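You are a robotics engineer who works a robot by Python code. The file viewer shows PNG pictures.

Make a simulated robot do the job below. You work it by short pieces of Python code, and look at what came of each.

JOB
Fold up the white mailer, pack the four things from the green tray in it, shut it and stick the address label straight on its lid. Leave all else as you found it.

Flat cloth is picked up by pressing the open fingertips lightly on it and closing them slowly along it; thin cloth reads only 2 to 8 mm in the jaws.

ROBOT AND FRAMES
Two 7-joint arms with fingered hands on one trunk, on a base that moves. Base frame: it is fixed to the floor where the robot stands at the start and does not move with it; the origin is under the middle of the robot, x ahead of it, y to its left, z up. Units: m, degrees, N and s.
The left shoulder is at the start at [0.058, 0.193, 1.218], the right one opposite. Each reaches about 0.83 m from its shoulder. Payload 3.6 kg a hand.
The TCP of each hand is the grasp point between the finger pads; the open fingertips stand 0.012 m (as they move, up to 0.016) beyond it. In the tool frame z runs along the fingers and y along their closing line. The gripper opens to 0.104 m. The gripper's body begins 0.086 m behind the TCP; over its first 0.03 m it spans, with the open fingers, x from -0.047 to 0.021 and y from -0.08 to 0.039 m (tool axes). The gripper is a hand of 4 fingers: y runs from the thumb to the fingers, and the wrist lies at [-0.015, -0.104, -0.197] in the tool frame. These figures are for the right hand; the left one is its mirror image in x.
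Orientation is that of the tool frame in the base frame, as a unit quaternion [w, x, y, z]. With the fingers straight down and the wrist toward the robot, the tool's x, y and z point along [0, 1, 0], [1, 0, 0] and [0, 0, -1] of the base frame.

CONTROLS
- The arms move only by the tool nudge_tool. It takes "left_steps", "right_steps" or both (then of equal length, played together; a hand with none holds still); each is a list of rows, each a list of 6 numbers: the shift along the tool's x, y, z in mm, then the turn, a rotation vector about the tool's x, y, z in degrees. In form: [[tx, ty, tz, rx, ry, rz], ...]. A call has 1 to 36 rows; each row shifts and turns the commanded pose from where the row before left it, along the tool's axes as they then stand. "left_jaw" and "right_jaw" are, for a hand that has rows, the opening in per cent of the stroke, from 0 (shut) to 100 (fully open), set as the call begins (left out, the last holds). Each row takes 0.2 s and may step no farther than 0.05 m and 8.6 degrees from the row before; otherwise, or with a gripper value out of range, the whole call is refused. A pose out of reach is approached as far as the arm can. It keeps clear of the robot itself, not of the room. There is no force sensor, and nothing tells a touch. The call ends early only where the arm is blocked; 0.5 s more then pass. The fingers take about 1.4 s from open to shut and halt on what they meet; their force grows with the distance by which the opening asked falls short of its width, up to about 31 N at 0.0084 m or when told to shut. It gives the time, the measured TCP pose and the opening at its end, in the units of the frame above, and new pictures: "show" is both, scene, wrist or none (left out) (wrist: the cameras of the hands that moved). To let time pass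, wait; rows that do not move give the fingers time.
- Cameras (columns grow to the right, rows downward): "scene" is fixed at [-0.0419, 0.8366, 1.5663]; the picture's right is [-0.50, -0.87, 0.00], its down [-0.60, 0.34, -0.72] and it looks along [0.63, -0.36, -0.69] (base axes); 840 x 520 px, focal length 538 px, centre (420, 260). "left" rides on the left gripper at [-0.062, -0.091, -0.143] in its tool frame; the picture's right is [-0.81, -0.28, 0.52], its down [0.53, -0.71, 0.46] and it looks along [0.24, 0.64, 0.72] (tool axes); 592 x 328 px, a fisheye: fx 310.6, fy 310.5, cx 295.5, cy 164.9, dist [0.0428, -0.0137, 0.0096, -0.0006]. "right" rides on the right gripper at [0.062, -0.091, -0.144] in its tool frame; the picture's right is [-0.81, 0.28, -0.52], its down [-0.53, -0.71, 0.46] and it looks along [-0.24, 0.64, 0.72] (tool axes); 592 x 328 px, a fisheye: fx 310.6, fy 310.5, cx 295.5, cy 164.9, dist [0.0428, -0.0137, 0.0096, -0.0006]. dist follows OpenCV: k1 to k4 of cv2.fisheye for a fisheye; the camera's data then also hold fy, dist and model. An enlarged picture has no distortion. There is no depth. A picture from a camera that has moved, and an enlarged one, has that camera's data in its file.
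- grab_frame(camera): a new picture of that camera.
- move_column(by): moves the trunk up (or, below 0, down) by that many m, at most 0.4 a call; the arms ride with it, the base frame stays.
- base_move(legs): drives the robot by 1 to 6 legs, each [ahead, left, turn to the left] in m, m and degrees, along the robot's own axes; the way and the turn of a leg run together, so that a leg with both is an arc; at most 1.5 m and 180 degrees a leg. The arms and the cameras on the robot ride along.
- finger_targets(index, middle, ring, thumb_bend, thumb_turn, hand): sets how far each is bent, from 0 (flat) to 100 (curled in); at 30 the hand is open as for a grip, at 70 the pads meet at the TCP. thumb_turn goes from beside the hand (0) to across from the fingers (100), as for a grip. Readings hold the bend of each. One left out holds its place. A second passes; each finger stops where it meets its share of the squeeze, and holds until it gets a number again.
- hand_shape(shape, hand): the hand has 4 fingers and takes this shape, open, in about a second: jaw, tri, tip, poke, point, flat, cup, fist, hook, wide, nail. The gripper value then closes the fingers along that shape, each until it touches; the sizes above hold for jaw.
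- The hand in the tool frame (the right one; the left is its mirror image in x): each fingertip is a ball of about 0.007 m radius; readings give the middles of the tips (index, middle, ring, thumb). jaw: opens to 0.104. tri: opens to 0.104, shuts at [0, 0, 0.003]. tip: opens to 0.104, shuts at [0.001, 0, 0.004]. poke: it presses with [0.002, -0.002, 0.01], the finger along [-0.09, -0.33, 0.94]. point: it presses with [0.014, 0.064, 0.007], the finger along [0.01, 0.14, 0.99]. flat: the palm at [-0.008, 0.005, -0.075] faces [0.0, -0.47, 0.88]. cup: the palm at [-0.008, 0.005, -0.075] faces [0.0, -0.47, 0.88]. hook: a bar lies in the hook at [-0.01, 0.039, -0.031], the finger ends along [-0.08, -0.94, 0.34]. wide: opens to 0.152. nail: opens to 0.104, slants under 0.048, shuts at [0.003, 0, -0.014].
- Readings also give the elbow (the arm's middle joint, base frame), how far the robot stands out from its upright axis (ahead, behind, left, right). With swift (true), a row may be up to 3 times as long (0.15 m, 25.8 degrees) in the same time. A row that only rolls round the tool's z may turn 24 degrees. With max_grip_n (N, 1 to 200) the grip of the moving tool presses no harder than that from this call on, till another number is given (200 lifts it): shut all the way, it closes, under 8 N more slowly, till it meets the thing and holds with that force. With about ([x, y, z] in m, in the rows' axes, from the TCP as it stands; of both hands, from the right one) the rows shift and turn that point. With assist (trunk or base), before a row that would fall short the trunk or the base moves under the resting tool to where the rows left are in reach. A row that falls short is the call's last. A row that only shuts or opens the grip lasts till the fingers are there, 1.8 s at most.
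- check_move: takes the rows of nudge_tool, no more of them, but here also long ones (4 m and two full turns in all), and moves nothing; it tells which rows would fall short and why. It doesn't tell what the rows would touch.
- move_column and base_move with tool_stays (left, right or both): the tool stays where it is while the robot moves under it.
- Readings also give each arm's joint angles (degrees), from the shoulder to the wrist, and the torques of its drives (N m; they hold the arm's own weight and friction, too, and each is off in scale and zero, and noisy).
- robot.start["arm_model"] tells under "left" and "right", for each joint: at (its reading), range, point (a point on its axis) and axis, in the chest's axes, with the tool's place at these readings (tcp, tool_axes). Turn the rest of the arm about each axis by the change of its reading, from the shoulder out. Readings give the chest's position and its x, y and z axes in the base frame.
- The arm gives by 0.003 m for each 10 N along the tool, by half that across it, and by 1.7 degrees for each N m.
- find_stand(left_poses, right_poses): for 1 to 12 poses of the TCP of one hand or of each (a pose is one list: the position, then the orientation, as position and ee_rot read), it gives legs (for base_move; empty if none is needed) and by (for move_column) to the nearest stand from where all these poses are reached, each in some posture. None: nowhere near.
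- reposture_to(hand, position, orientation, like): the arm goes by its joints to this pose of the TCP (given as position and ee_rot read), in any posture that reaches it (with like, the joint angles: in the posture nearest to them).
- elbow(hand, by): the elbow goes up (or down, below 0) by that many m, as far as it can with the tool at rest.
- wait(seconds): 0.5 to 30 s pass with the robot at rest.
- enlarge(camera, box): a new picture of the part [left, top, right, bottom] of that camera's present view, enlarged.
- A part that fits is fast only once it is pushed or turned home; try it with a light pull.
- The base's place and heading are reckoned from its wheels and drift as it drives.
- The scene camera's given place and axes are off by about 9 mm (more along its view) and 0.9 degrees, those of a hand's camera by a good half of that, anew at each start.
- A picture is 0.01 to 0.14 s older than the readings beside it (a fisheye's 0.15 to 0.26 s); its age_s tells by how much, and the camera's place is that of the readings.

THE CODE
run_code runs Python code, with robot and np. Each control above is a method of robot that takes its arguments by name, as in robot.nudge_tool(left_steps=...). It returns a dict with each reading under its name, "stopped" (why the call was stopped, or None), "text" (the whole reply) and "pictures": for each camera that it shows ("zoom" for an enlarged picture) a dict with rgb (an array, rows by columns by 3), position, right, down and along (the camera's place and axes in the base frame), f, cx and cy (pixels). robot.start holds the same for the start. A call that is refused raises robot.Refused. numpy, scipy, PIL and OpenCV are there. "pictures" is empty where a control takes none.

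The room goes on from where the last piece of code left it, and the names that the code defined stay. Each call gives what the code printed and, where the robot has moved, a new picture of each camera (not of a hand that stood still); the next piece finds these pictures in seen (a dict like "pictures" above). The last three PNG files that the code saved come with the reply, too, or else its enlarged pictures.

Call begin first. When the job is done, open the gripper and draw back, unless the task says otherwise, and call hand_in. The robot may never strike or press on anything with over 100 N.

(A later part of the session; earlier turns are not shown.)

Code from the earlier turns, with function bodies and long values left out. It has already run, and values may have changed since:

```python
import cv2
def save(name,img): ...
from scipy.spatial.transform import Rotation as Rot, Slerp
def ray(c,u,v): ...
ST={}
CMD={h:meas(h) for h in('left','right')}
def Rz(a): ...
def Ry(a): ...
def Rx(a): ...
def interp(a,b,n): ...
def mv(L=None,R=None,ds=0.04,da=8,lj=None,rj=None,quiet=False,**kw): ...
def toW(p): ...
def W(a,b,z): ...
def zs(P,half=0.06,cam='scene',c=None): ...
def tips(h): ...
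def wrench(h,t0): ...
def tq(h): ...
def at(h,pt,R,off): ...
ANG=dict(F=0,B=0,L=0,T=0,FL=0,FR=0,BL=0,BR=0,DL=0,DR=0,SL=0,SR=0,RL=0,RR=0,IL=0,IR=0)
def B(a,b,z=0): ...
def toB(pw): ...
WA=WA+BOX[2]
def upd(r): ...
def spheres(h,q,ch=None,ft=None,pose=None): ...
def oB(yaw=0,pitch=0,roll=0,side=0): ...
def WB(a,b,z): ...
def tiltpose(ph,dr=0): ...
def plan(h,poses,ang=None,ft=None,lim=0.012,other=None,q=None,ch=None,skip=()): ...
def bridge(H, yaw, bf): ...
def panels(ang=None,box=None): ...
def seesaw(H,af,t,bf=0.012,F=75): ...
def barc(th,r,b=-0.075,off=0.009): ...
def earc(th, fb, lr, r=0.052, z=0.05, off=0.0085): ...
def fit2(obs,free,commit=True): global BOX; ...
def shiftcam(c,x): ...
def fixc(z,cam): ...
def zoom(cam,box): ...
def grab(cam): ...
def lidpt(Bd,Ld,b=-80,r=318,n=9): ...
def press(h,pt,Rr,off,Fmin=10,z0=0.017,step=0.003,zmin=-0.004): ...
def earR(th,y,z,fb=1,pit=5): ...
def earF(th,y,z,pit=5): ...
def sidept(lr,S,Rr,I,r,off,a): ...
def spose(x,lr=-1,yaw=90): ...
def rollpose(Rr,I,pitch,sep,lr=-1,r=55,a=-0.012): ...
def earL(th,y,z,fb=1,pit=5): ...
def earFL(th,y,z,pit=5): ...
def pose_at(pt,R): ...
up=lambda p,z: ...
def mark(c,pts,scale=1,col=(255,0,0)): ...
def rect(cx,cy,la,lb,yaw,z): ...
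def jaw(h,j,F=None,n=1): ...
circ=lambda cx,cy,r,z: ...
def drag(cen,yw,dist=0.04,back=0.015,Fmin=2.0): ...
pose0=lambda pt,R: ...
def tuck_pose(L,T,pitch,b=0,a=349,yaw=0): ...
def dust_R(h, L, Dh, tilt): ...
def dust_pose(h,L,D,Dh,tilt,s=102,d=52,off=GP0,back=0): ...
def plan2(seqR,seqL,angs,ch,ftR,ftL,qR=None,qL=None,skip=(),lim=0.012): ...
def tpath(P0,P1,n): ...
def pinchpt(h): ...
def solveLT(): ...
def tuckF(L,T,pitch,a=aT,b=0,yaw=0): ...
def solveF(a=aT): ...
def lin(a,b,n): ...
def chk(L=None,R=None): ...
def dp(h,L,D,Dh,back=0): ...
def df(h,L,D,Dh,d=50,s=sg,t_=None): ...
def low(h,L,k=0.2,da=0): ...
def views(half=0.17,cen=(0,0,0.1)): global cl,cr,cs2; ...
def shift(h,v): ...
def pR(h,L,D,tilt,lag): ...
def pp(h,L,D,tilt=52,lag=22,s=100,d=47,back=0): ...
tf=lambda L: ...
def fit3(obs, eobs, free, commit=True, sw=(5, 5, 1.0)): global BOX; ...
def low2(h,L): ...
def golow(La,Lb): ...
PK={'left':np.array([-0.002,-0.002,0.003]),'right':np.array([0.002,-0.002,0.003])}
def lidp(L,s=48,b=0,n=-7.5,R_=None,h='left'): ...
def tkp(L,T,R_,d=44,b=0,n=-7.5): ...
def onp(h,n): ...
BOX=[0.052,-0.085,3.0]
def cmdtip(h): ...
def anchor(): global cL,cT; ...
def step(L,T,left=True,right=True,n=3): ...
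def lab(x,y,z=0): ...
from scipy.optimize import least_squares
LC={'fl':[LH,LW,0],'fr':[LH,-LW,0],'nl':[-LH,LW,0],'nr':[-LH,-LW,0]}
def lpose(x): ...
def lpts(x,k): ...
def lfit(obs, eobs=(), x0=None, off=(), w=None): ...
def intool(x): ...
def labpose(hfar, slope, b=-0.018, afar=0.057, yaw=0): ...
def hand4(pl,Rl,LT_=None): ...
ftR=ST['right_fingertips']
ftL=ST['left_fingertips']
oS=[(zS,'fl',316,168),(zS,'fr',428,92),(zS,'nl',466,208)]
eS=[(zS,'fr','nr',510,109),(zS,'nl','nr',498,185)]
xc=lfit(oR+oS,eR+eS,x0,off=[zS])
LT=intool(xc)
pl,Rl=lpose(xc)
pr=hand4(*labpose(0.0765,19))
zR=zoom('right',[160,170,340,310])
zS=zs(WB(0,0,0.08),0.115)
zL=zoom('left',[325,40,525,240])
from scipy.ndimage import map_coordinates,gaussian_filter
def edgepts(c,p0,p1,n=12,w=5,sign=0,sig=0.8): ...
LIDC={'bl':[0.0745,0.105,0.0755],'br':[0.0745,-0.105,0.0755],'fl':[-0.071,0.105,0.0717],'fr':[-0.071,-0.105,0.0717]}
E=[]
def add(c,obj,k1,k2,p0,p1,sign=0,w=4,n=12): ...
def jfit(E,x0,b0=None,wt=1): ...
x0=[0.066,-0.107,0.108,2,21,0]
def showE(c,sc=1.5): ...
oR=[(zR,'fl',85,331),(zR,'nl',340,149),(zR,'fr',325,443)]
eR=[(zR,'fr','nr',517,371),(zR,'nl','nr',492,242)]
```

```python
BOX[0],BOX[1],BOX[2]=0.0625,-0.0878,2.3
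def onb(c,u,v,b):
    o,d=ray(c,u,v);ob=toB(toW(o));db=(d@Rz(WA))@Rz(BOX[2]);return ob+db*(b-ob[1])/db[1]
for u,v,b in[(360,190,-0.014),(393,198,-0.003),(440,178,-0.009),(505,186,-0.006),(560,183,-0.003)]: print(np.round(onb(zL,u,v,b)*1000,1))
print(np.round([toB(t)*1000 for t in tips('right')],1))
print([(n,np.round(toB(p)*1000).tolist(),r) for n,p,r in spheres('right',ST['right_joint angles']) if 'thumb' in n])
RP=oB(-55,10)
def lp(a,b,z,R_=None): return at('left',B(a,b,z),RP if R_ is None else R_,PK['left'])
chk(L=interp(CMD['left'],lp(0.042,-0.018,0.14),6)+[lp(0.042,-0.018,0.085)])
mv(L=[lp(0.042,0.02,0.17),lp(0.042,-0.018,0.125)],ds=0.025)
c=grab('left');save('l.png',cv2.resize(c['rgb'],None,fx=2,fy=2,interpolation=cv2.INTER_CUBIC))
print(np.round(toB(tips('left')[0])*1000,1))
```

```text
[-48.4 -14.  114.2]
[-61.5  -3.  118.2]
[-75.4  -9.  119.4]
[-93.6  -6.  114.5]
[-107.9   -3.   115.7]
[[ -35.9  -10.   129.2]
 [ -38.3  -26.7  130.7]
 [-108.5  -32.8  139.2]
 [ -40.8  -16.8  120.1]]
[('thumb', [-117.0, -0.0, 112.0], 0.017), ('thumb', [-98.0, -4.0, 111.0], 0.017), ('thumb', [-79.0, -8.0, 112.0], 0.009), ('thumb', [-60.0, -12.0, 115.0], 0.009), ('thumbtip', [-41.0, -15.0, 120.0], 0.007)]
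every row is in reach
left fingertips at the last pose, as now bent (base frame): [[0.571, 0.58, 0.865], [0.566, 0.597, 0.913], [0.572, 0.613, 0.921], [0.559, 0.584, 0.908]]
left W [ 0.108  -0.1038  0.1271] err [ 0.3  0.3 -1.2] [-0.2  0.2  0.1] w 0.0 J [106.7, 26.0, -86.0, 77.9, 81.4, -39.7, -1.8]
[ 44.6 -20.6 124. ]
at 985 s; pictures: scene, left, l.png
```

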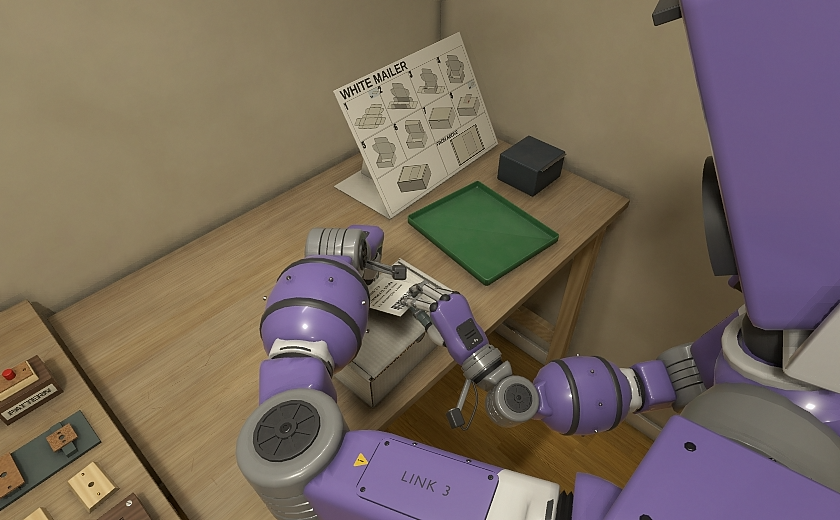

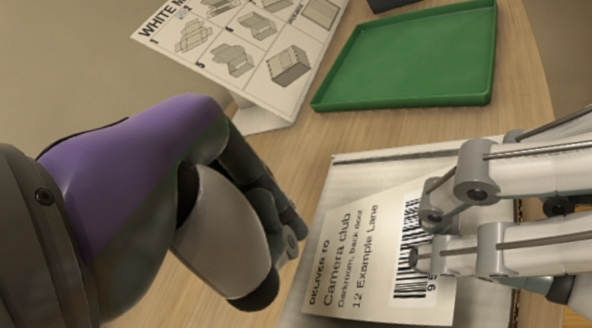

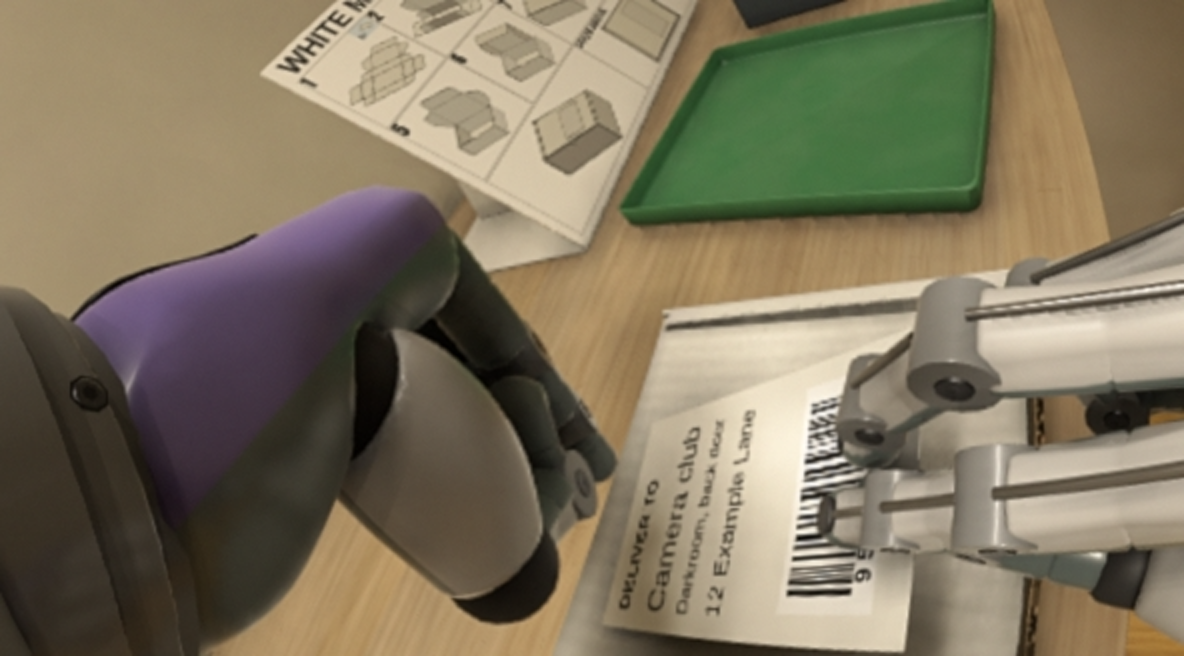

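```python
def shB(h,v): return shift(h,Rz(BOX[2])@np.array(v,float))
tR0=tq('right')
mv(R=shB('right',[0.0005,0,-0.013]),ds=0.003)
zR=zoom('right',[160,170,340,310]);save('zr.png',zR['rgb'])
zL=zoom('left',[270,120,520,328]);save('zl.png',zL['rgb'])
print(np.round([toB(t)*1000 for t in tips('right')],1),wrench('right',tR0))
```

```text
right W [ 0.0211 -0.1068  0.1125] err [ 0.4 -0.5 -0.2] [ 0.1  0.1 -0. ] w 0.0005 J [38.2, 12.3, -52.0, 95.5, -99.0, -61.1, 102.9]
[[ -36.3   -9.4  114.2]
 [ -39.   -26.3  116.2]
 [-109.3  -33.4  124.8]
 [ -42.1  -17.1  105.1]] [-0.0391  0.2871  0.3363]
at 986 s; pictures: scene, right, zr.png, zl.png
```

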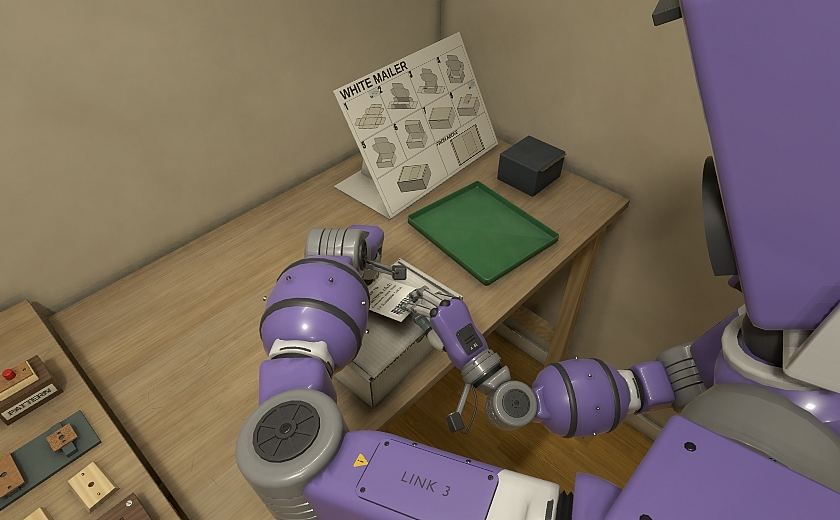

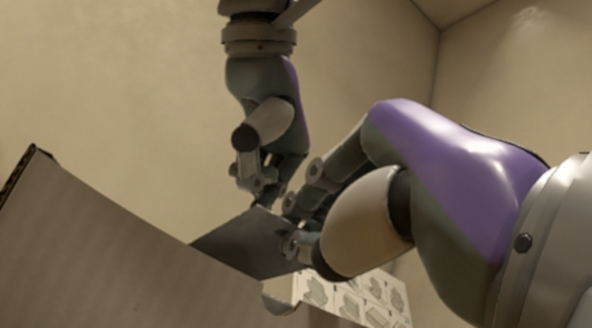

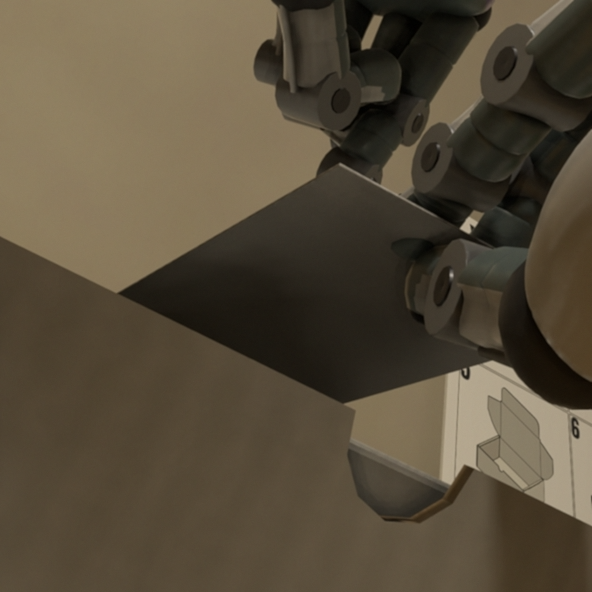

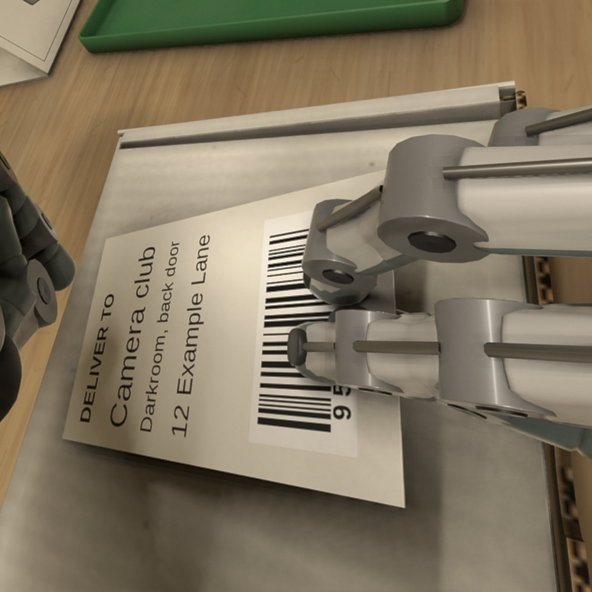

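```python
E=[]
add(zL,'lid','bl','br',(3,505),(55,345),0,n=8);add(zL,'lid','bl','br',(92,228),(117,152),0,n=6);add(zL,'lid','br','fr',(130,148),(480,121),1,n=14)
add(zL,'lab','fl','fr',(65,430),(104,245),0,w=3);add(zL,'lab','fl','nl',(75,441),(398,506),-1);add(zL,'lab','fr','nr',(115,236),(375,173),0,w=3);add(zL,'lab','nl','nr',(405,500),(401,410),-1,n=6)
x0=[0.068,-0.107,0.095,2,20,0]
x=jfit(E,x0);save('b.png',showE(zL))
oR=[(zR,'nl',340,163)];eR=[(zR,'fr','nr',490,361),(zR,'fr','nr',345,403),(zR,'nl','nr',492,247),(zR,'fl','nl',118,293)]
oL=[(zL,'fl',63,438),(zL,'fr',105.5,238),(zL,'nl',405,507)];eL=[(zL,'fr','nr',378,172),(zL,'nl','nr',401,402)]
xa=lfit(oL,eL,x0);xa=lfit(oL+oR,eL+eR,x0,off=[zR])
```

```text
lid bl br 5; lid bl br 6; lid br fr 14; lab fl fr 12; lab fl nl 12; lab fr nr 12; lab nl nr 6; 
label [  67.  -106.2   97.7] [ 3.98 18.42 -3.44] box [ 62.4 -89. ] 2.31 | rel [  3.9 -17.4  97.7] dyaw 1.67 +- 0.36 rms 0.11
 corners {'fl': [56.1, 22.1, 77.6], 'fr': [59.7, -53.7, 81.9], 'nl': [-52.0, 18.9, 113.6], 'nr': [-48.4, -56.9, 117.9]}
 cams [[0.0, 0.0, -0.0, -0.0, -0.0, -0.0]]
label [  67.3 -106.6   96.6] [ 3.97 18.12 -3.85] off [] res [-0.02 -0.09  0.01  0.08  0.12  0.03 -0.04 -0.17]
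label [  67.2 -106.6   96.7] [ 3.95 18.17 -3.81] off [-0.2 -0.2 -0.3] res [-0.03 -0.09  0.06  0.08  0.1   0.06  0.02  0.12 -0.07 -0.18 -0.04  0.04 -0.06 -0.09 -0.01 -0.01 -0.01]
at 986 s; pictures: b.png
```

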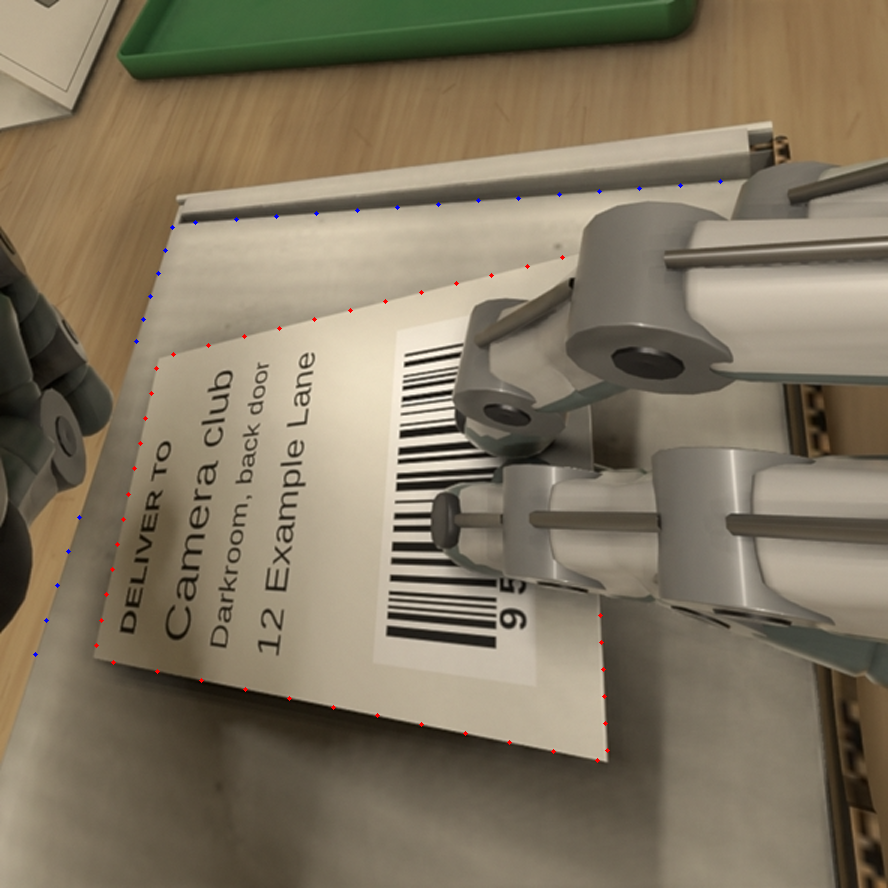

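```python
def correct(xm,yaw,slope,roll,key='fl',d=(0,0,0)):
    pl,Rl=lpose(xm);Rn=Rz(yaw)@Ry(slope)@Rx(roll);D=Rz(WA)@Rn@Rl.T@Rz(-WA)
    piv=W(*(lpts(xm,key) if isinstance(key,str) else pl+Rl@np.array(key)));p,R_=CMD['right']
    return (piv+D@(p-piv)+Rz(WA+BOX[2])@np.array(d,float),D@R_)
xm=np.r_[0.0672,-0.1066,0.0968,3.97,18.2,-3.7]
t_=correct(xm,2.3,18.2,0);print(np.round((toW(t_[0])-toW(CMD['right'][0]))*1000,1))
mv(R=interp(CMD['right'],t_,4))
zR=zoom('right',[160,170,340,310]);save('zr.png',zR['rgb'])
zL=zoom('left',[270,120,520,328]);save('zl.png',zL['rgb'])
print(np.round([toB(t)*1000 for t in tips('right')],1),wrench('right',tR0))
```

```text
[-1.8  2.7 -2.1]
right W [ 0.0197 -0.1035  0.1107] err [0.6 0.3 0.1] [ 0.3 -0.1 -0.2] w 0.0 J [37.8, 9.0, -51.7, 93.4, -99.8, -64.4, 104.5]
[[ -37.1   -6.4  112.9]
 [ -40.2  -23.1  115.3]
 [-111.3  -27.3  121.8]
 [ -43.3  -13.2  103.3]] [ 0.0065 -0.2415  0.4737]
at 987 s; pictures: scene, right, zr.png, zl.png
```

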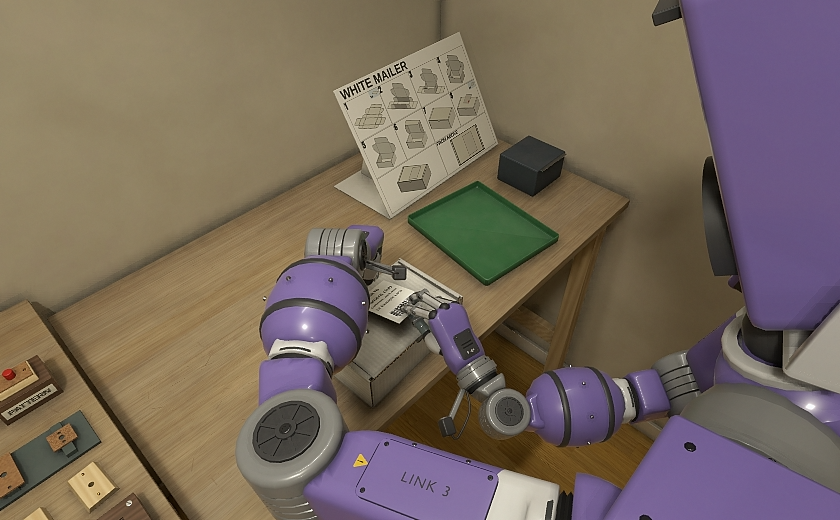

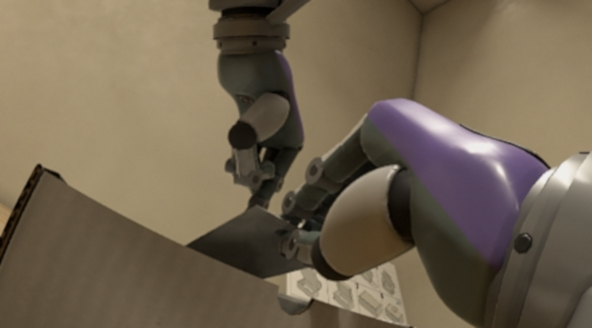

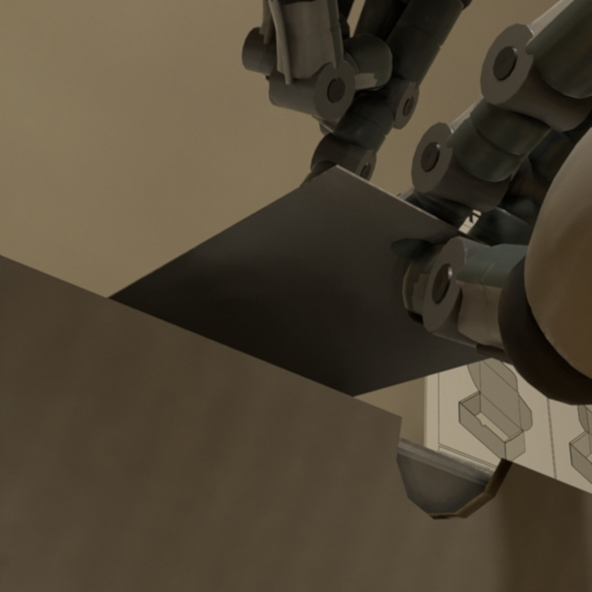

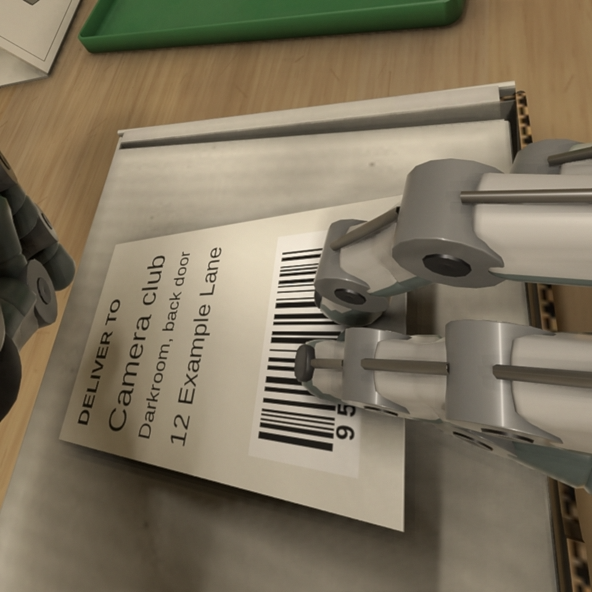

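```python
def labedges(c,fl,fr,nl,pr,pn,w=3):
    fl,fr,nl,pr,pn=[np.array(v,float) for v in(fl,fr,nl,pr,pn)];I=lambda a,b,f:a+(b-a)*f
    add(c,'lab','fl','fr',I(fl,fr,.05),I(fl,fr,.95),0,w=w);add(c,'lab','fl','nl',I(fl,nl,.04),I(fl,nl,.97),0,w=w);add(c,'lab','fr','nr',I(fr,pr,.04),I(fr,pr,.98),0,w=w);add(c,'lab','nl','nr',I(nl,pn,.06),pn,0,n=6,w=w)
E=[]
add(zL,'lid','bl','br',(3,505),(55,345),0,n=8);add(zL,'lid','bl','br',(92,228),(117,152),0,n=6);add(zL,'lid','br','fr',(130,148),(495,120),1,n=14)
labedges(zL,(59,439),(115,244),(404,531),(395,196),(405,430))
x=jfit(E,x0);save('b.png',showE(zL))
oR=[(zR,'nl',336,166)];eR=[(zR,'fr','nr',485,358),(zR,'fr','nr',355,395),(zR,'nl','nr',490,246),(zR,'fl','nl',108,297)]
oL=[(zL,'fl',59,439),(zL,'fr',115,244),(zL,'nl',404,531)];eL=[(zL,'fr','nr',395,196),(zL,'nl','nr',405,425)]
xa=lfit(oL+oR,eL+eR,x0,off=[zR])
```

```text
lid bl br 5; lid bl br 6; lid br fr 14; lab fl fr 12; lab fl nl 12; lab fr nr 12; lab nl nr 6; 
label [  65.9 -104.2   94.5] [ 2.21 17.19  0.03] box [ 62.4 -89. ] 2.32 | rel [  2.9 -15.4  94.5] dyaw -0.10 +- 0.35 rms 0.13
 corners {'fl': [57.5, 22.5, 77.6], 'fr': [57.3, -53.5, 77.6], 'nl': [-51.4, 22.7, 111.3], 'nr': [-51.6, -53.3, 111.3]}
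 cams [[0.0, -0.0, -0.0, -0.0, -0.0, 0.0]]
label [  66.1 -104.4   93.9] [ 2.18 17.16 -0.51] off [1.4 0.  1.8] res [ 0.14 -0.03  0.06 -0.06 -0.09  0.18  0.18 -0.02 -0.17 -0.08  0.07 -0.06  0.19 -0.18  0.04  0.    0.05]
at 987 s; pictures: b.png
```

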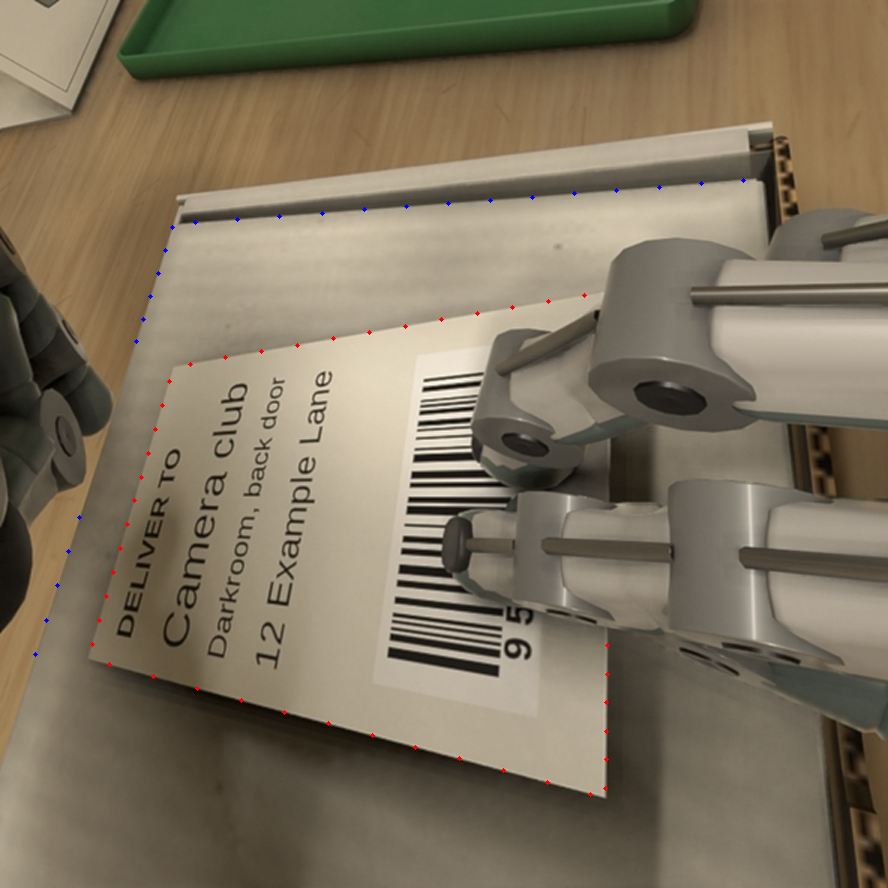

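```python
mv(L=lp(0.045,-0.013,0.094),ds=0.01)
tL0=tq('left');print(np.round(toB(tips('left')[0])*1000,1),ST['left_bend'])
for z in np.arange(0.091,0.0775,-0.0015):
    mv(L=lp(0.045,-0.013,z),quiet=True);F=wrench('left',tL0)
    print(round(z*1000,1),np.round(toB(tips('left')[0])*1000,1),np.round(F,1),ST['left_bend'][0],ST['right_width'])
    if F[2]>1.8: break
zL=zoom('left',[270,120,520,328]);save('zl.png',zL['rgb'])
zR=zoom('right',[160,170,340,310]);save('zr.png',zR['rgb'])
```

```text
left W [ 0.1087 -0.0998  0.0951] err [-1.4 -1.4 -2.2] [-0.2  0.   0.1] w 0.0 J [103.3, 25.7, -86.1, 75.8, 80.8, -37.2, -4.5]
[ 45.4 -16.7  92. ] [71.0, 93.0, 95.0, 100.0, 100.0]
91.0 [ 44.8 -16.3  90.1] [-0.3  0.4  0.8] 71.0 0.0
89.5 [ 45.5 -16.   89.1] [0.3 0.  0.9] 71.0 0.0
88.0 [ 45.3 -16.8  88.2] [0.6 0.1 1.3] 70.0 0.0
86.5 [ 46.1 -15.5  87.9] [1.5 0.9 4.9] 71.0 0.0
at 991 s; pictures: scene, left, zl.png, zr.png
```

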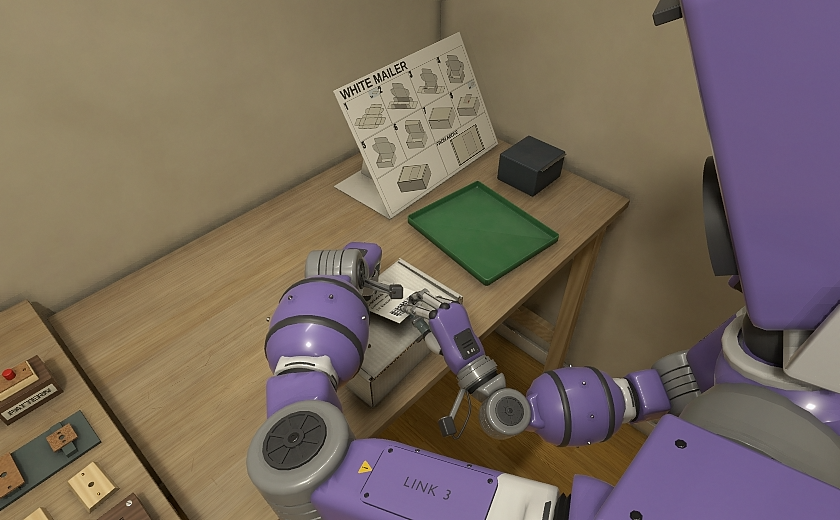

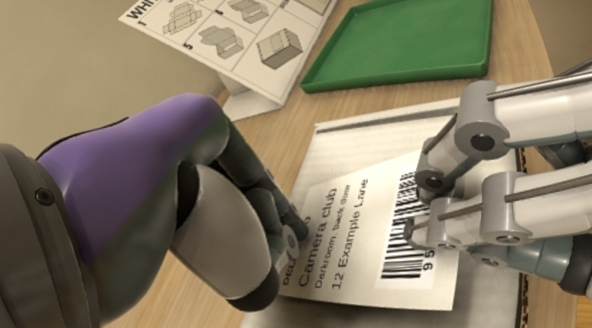

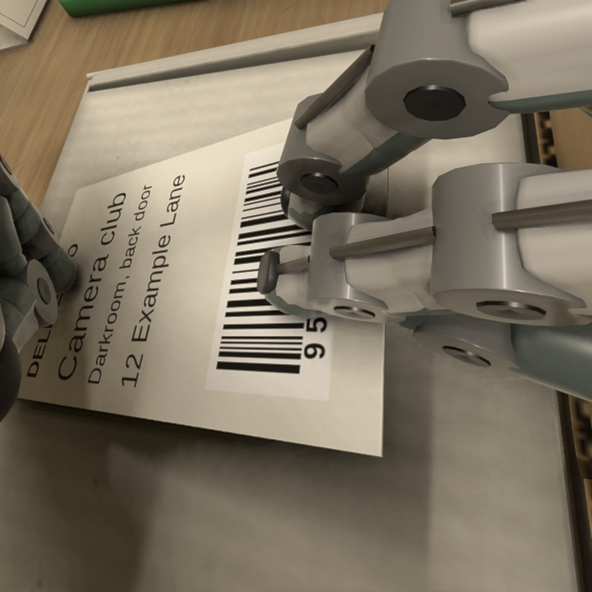

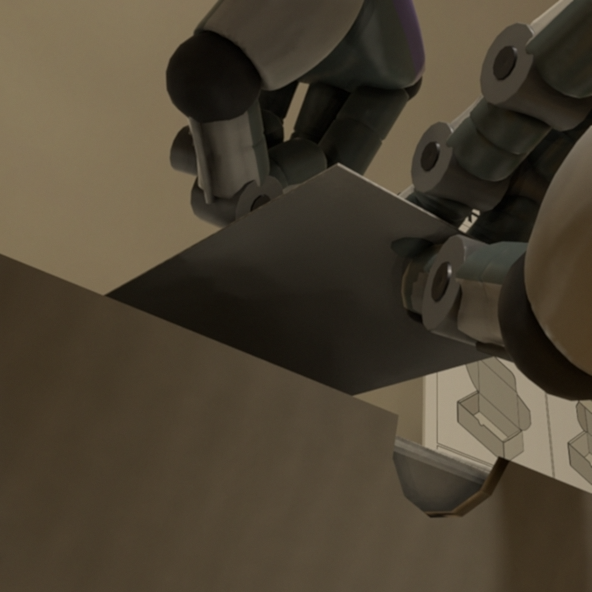

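```python
upd(robot.finger_targets(index=62,middle=62,hand='right'))
print(np.round([toB(t)*1000 for t in tips('right')],1),ST['right_bend'],wrench('left',tL0),np.round(toB(tips('left')[0])*1000,1))
zL=zoom('left',[250,90,520,328]);save('zl.png',zL['rgb'])
zR=zoom('right',[160,170,340,310]);save('zr.png',zR['rgb'])
```

```text
[[ -34.    -4.9  122.8]
 [ -37.7  -22.9  124.3]
 [-111.6  -27.2  121.9]
 [ -42.4  -12.5  102.9]] [63.0, 64.0, 100.0, 71.0, 100.0] [2.0571 0.2631 4.1189] [ 45.9 -15.3  88. ]
at 992 s; pictures: scene, right, zl.png, zr.png
```

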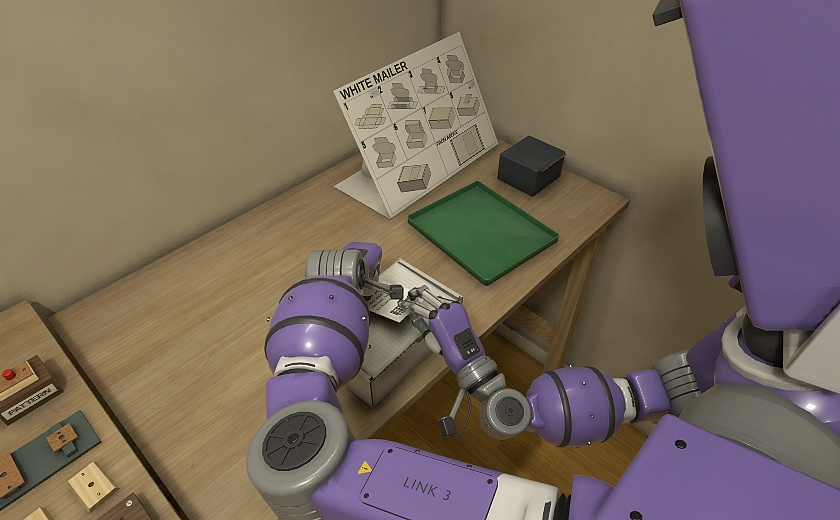

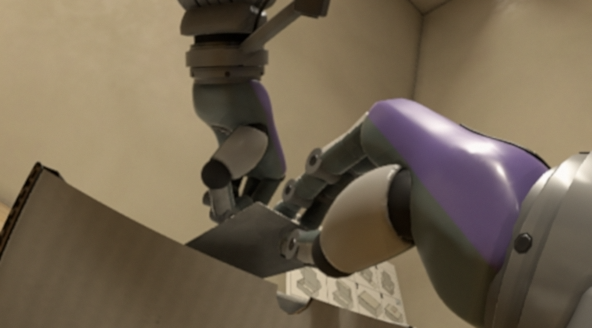

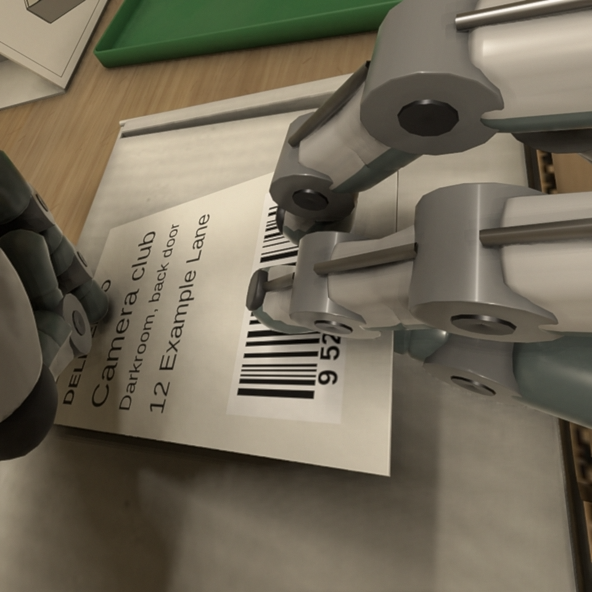

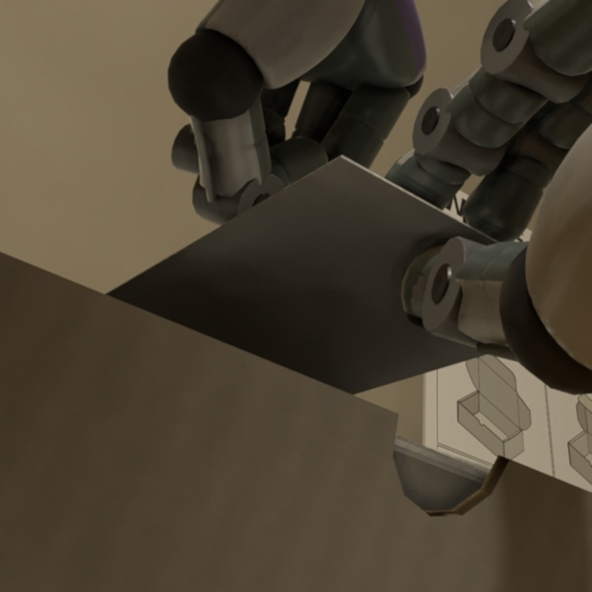

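```python
def thumbpose(a,z,dp,base=None):
    p,R_=base or P0R;Rn=Rz(WA+BOX[2])@Ry(dp)@Rz(-WA-BOX[2])@R_
    return (WB(a,TH0[1],z)-Rn@THo,Rn)
P0R=CMD['right'];THo=np.array(ST['right_fingertips'][3]);TH0=toB(toW(P0R[0]+P0R[1]@THo));print(TH0)
SL=spheres('left',ST['left_joint angles'])
ps=[thumbpose(TH0[0],TH0[2],0),thumbpose(-0.045,0.090,12),thumbpose(-0.045,0.089,18),thumbpose(-0.066,0.089,18),thumbpose(-0.075,0.10,18)]
plan('right',ps,ANG,None,0.025,other=SL,skip=('-D','-I','-R','-S'))
chk(R=ps[1:])
```

```text
[-0.0429 -0.0126  0.1028]
  r 0 [38, 9, -52, 94, -99, -64, 104]  {'thumb-F': 11, 'thumb-L': 17, 'thumb-T': 17, 'thumbtip-L': 22}
  r 1 [34, 7, -47, 101, -86, -58, 87]  {'thumb-F': 7, 'thumb-L': 8, 'thumbtip-L': 9, 'thumb-T': 9, 'thumbtip-T': 23}
  r 2 [33, 5, -44, 105, -77, -57, 77]  {'thumbtip-L': 8, 'thumb-F': 9, 'thumb-L': 9, 'thumb-T': 10, 'thumbtip-T': 23, 'idxtip-L': 24}
  r 3 [30, 6, -46, 108, -79, -58, 77]  {'thumb-F': 6, 'thumbtip-F': 7, 'thumbtip-L': 9, 'thumbtip-T': 10, 'thumb-L': 14, 'thumb-T': 14, 'idxtip-L': 25}
  r 4 [29, 6, -46, 111, -78, -59, 74]  {'thumbtip-F': 14, 'thumb-F': 20, 'thumbtip-L': 20, 'thumbtip-T': 20}
every row is in reach
right fingertips at the last pose, as now bent (base frame): [[0.47, 0.561, 0.896], [0.472, 0.542, 0.899], [0.407, 0.514, 0.919], [0.459, 0.548, 0.88]]
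at 992 s; pictures: scene
```

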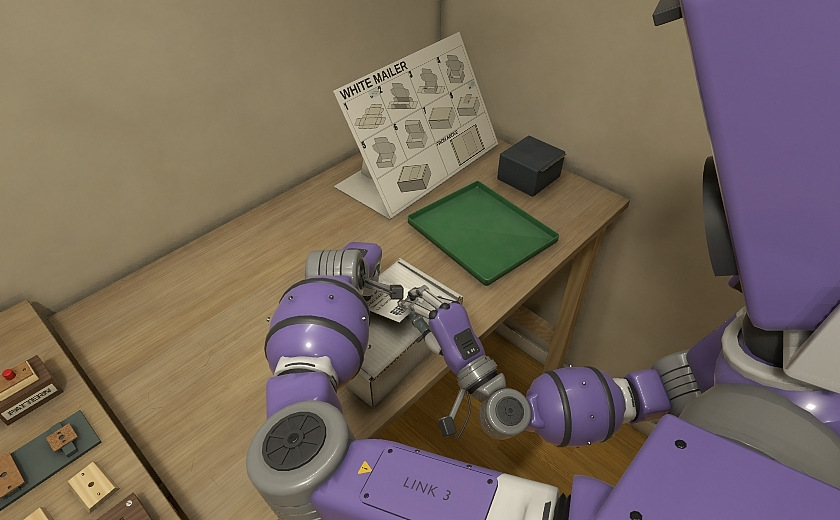

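```python
def st_():
    print('R',np.round(toB(tips('right')[3])*1000,1),'L',np.round(toB(tips('left')[0])*1000,1),'FL',np.round(wrench('left',tL0),1),'FR',np.round(wrench('right',tR0),1))
zl=0.0865
for a,z,dp in[(-0.046,0.096,9),(-0.0485,0.089,18)]:
    zl-=0.0007
    mv(R=interp(CMD['right'],thumbpose(a,z,dp),5),L=interp(CMD['left'],lp(0.045,-0.013,zl),5),quiet=True);st_()
zL=zoom('left',[250,90,520,328]);save('zl.png',zL['rgb'])
zR=zoom('right',[160,170,340,310]);save('zr.png',zR['rgb'])
```

```text
R [-46.3 -13.4  95.4] L [ 45.4 -16.5  88.3] FL [ 1.5 -0.4  3.7] FR [ 1.4 -0.8 -0.5]
R [-49.2 -12.4  86.6] L [ 46.  -19.3  85.7] FL [ 0.8 -0.   3. ] FR [ 0.9 -1.1 -0.9]
at 995 s; pictures: scene, right, zl.png, zr.png
```

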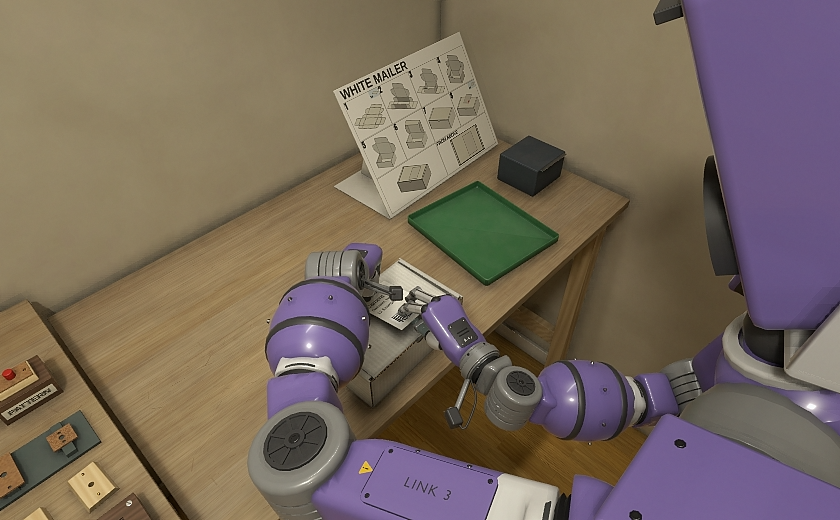

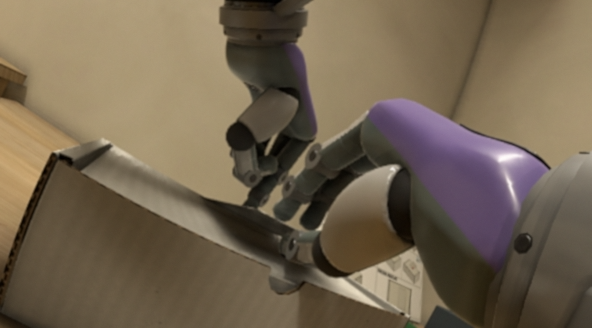

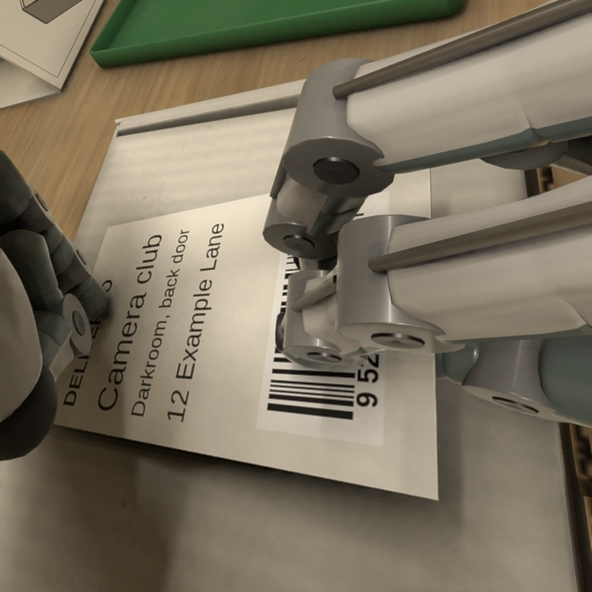

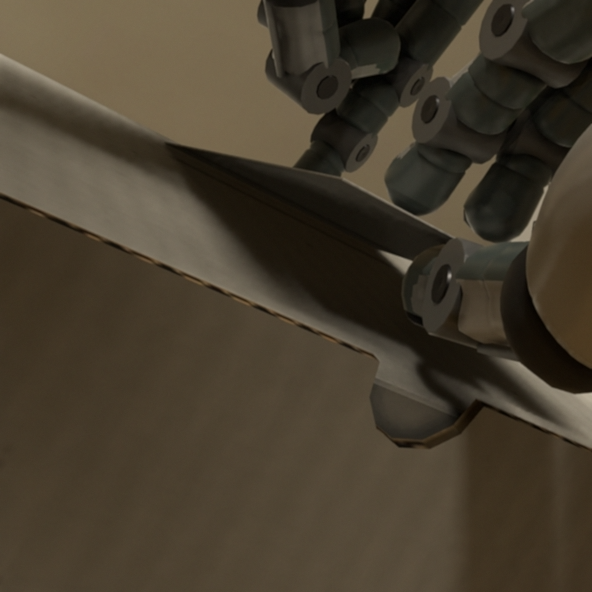

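```python
E=[]
add(zL,'lid','bl','br',(78,226),(114,140),0,n=8,w=3);add(zL,'lid','br','fr',(125,134),(290,108),1,n=12)
add(zL,'lab','fl','fr',(106,232),(97,265),0,n=5,w=3);add(zL,'lab','fl','nl',(70,428),(430,498),-1,n=14);add(zL,'lab','fr','nr',(114,226),(262,197),0,w=3);add(zL,'lab','nl','nr',(438,492),(436,365),-1,n=8);add(zL,'lab','nl','nr',(431,210),(430.5,176),0,n=4,w=3)
x=jfit(E,[0.064,-0.105,0.087,2,10,0]);save('b.png',showE(zL))
```

```text
lid bl br 8; lid br fr 12; lab fl fr 5; lab fl nl 14; lab fr nr 12; lab nl nr 8; lab nl nr 4; 
label [  64.  -104.4   86.6] [ 3.09 10.07 -0.09] box [ 62.2 -88.5] 2.43 | rel [  1.1 -16.   86.6] dyaw 0.67 +- 0.44 rms 0.11
 corners {'fl': [56.8, 22.6, 76.6], 'fr': [57.7, -53.3, 76.7], 'nl': [-55.5, 21.3, 96.5], 'nr': [-54.6, -54.7, 96.6]}
 cams [[0.0, -0.0, -0.0, 0.0, 0.1, 0.0]]
at 995 s; pictures: b.png
```

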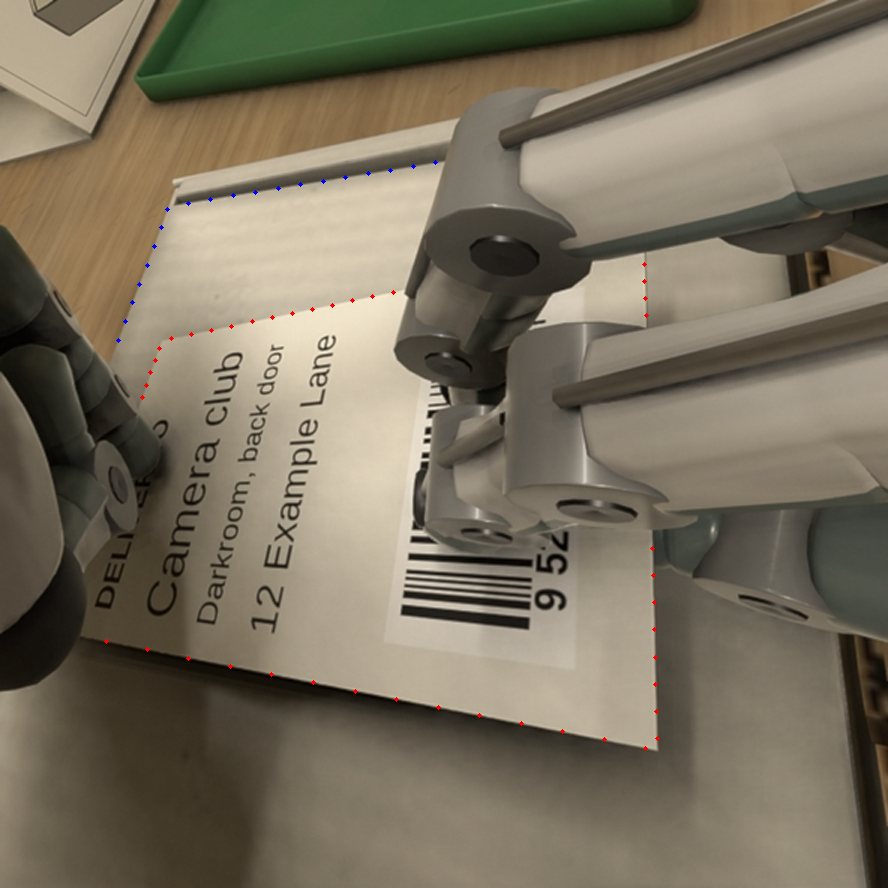

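```python
for a,dz in[(-0.055,0.0003),(-0.060,0.0006),(-0.0655,0.001)]:
    zl-=dz
    mv(R=interp(CMD['right'],thumbpose(a,0.0895,18),4),L=interp(CMD['left'],lp(0.045,-0.013,zl),4),quiet=True);st_()
zL=zoom('left',[250,90,520,328]);save('zl.png',zL['rgb'])
zR=zoom('right',[160,170,340,310]);save('zr.png',zR['rgb'])
```

```text
R [-53.6 -11.9  87.3] L [ 45.3 -15.3  85.9] FL [ 1.1 -0.5  1. ] FR [ 1.3 -1.2 -0.7]
R [-59.8 -11.5  87.7] L [ 47.7 -20.1  85.5] FL [0.5 0.3 3.6] FR [ 1.7 -1.2 -0.5]
R [-66.2 -12.1  88.1] L [ 46.3 -17.   84.7] FL [ 0.9 -0.4  3.1] FR [ 2.7 -1.  -1.3]
at 998 s; pictures: scene, right, zl.png, zr.png
```

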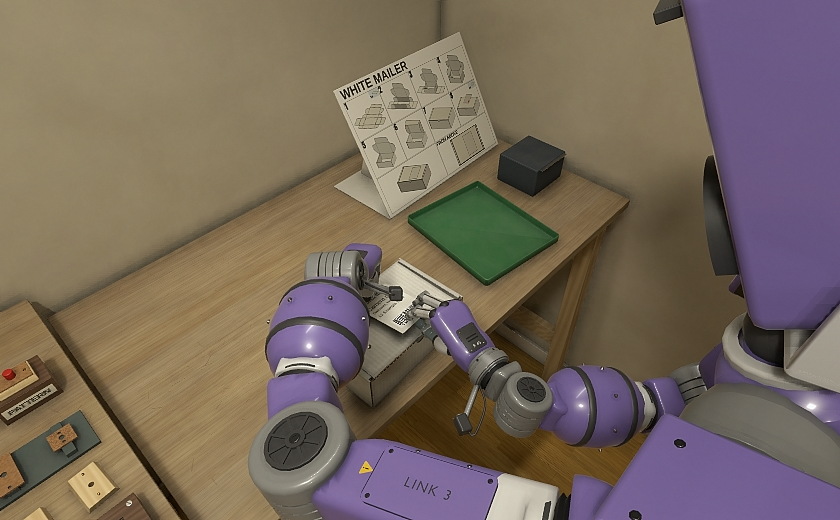

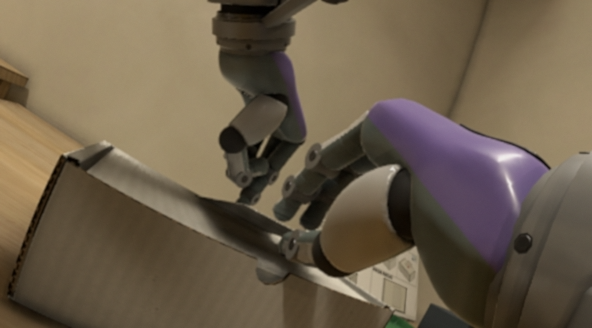

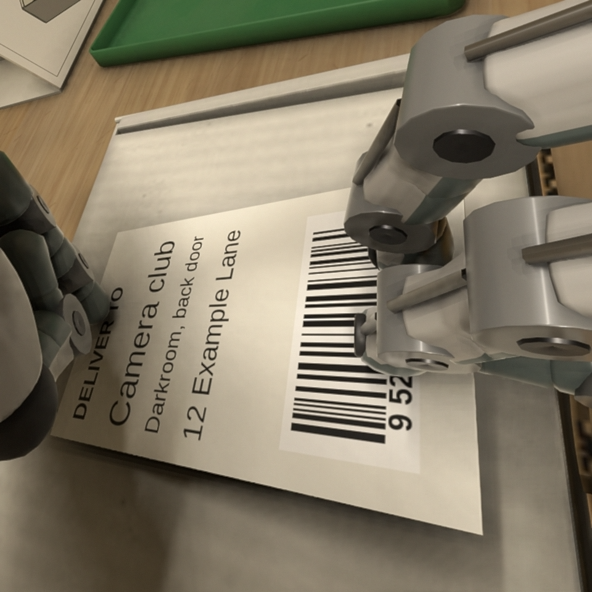

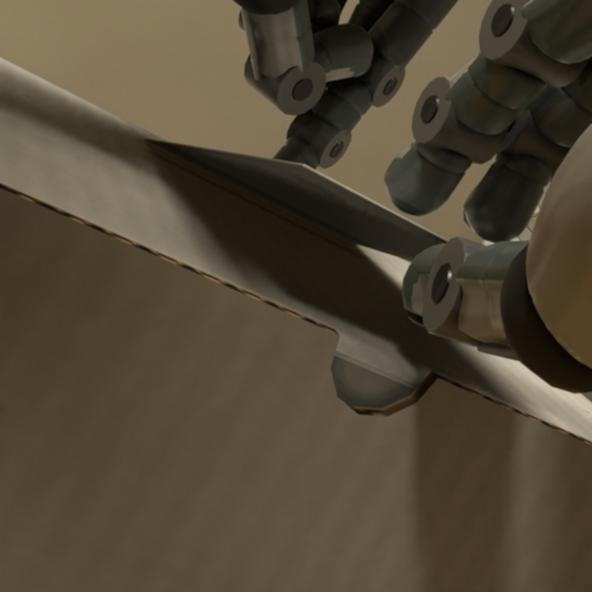

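```python
E=[]
add(zL,'lid','bl','br',(76,230),(114,138),0,n=8,w=3);add(zL,'lid','br','fr',(125,133),(395,89),1,n=12)
add(zL,'lab','fl','fr',(116,237),(103,275),0,n=5,w=3);add(zL,'lab','fl','nl',(60,437),(475,532),-1,n=14);add(zL,'lab','fr','nr',(125,231),(340,189),0,w=3);add(zL,'lab','nl','nr',(482,525),(474,385),-1,n=8)
x=jfit(E,[0.064,-0.105,0.087,2,10,0]);save('b.png',showE(zL))
zS=zs(WB(-0.02,0,0.08),0.07);save('z.png',zS['rgb'])
```

```text
lid bl br 8; lid br fr 12; lab fl fr 5; lab fl nl 14; lab fr nr 12; lab nl nr 8; 
label [  57.7 -102.4   88.2] [ 2.76 10.21  0.42] box [ 63.6 -91.1] 2.3 | rel [ -6.3 -11.1  88.2] dyaw 0.46 +- 0.41 rms 0.09
 corners {'fl': [49.6, 27.4, 78.4], 'fr': [50.1, -48.6, 77.8], 'nl': [-62.6, 26.5, 98.6], 'nr': [-62.1, -49.5, 98.0]}
 cams [[-0.0, 0.0, -0.0, 0.0, 0.1, -0.0]]
at 998 s; pictures: b.png, z.png
```

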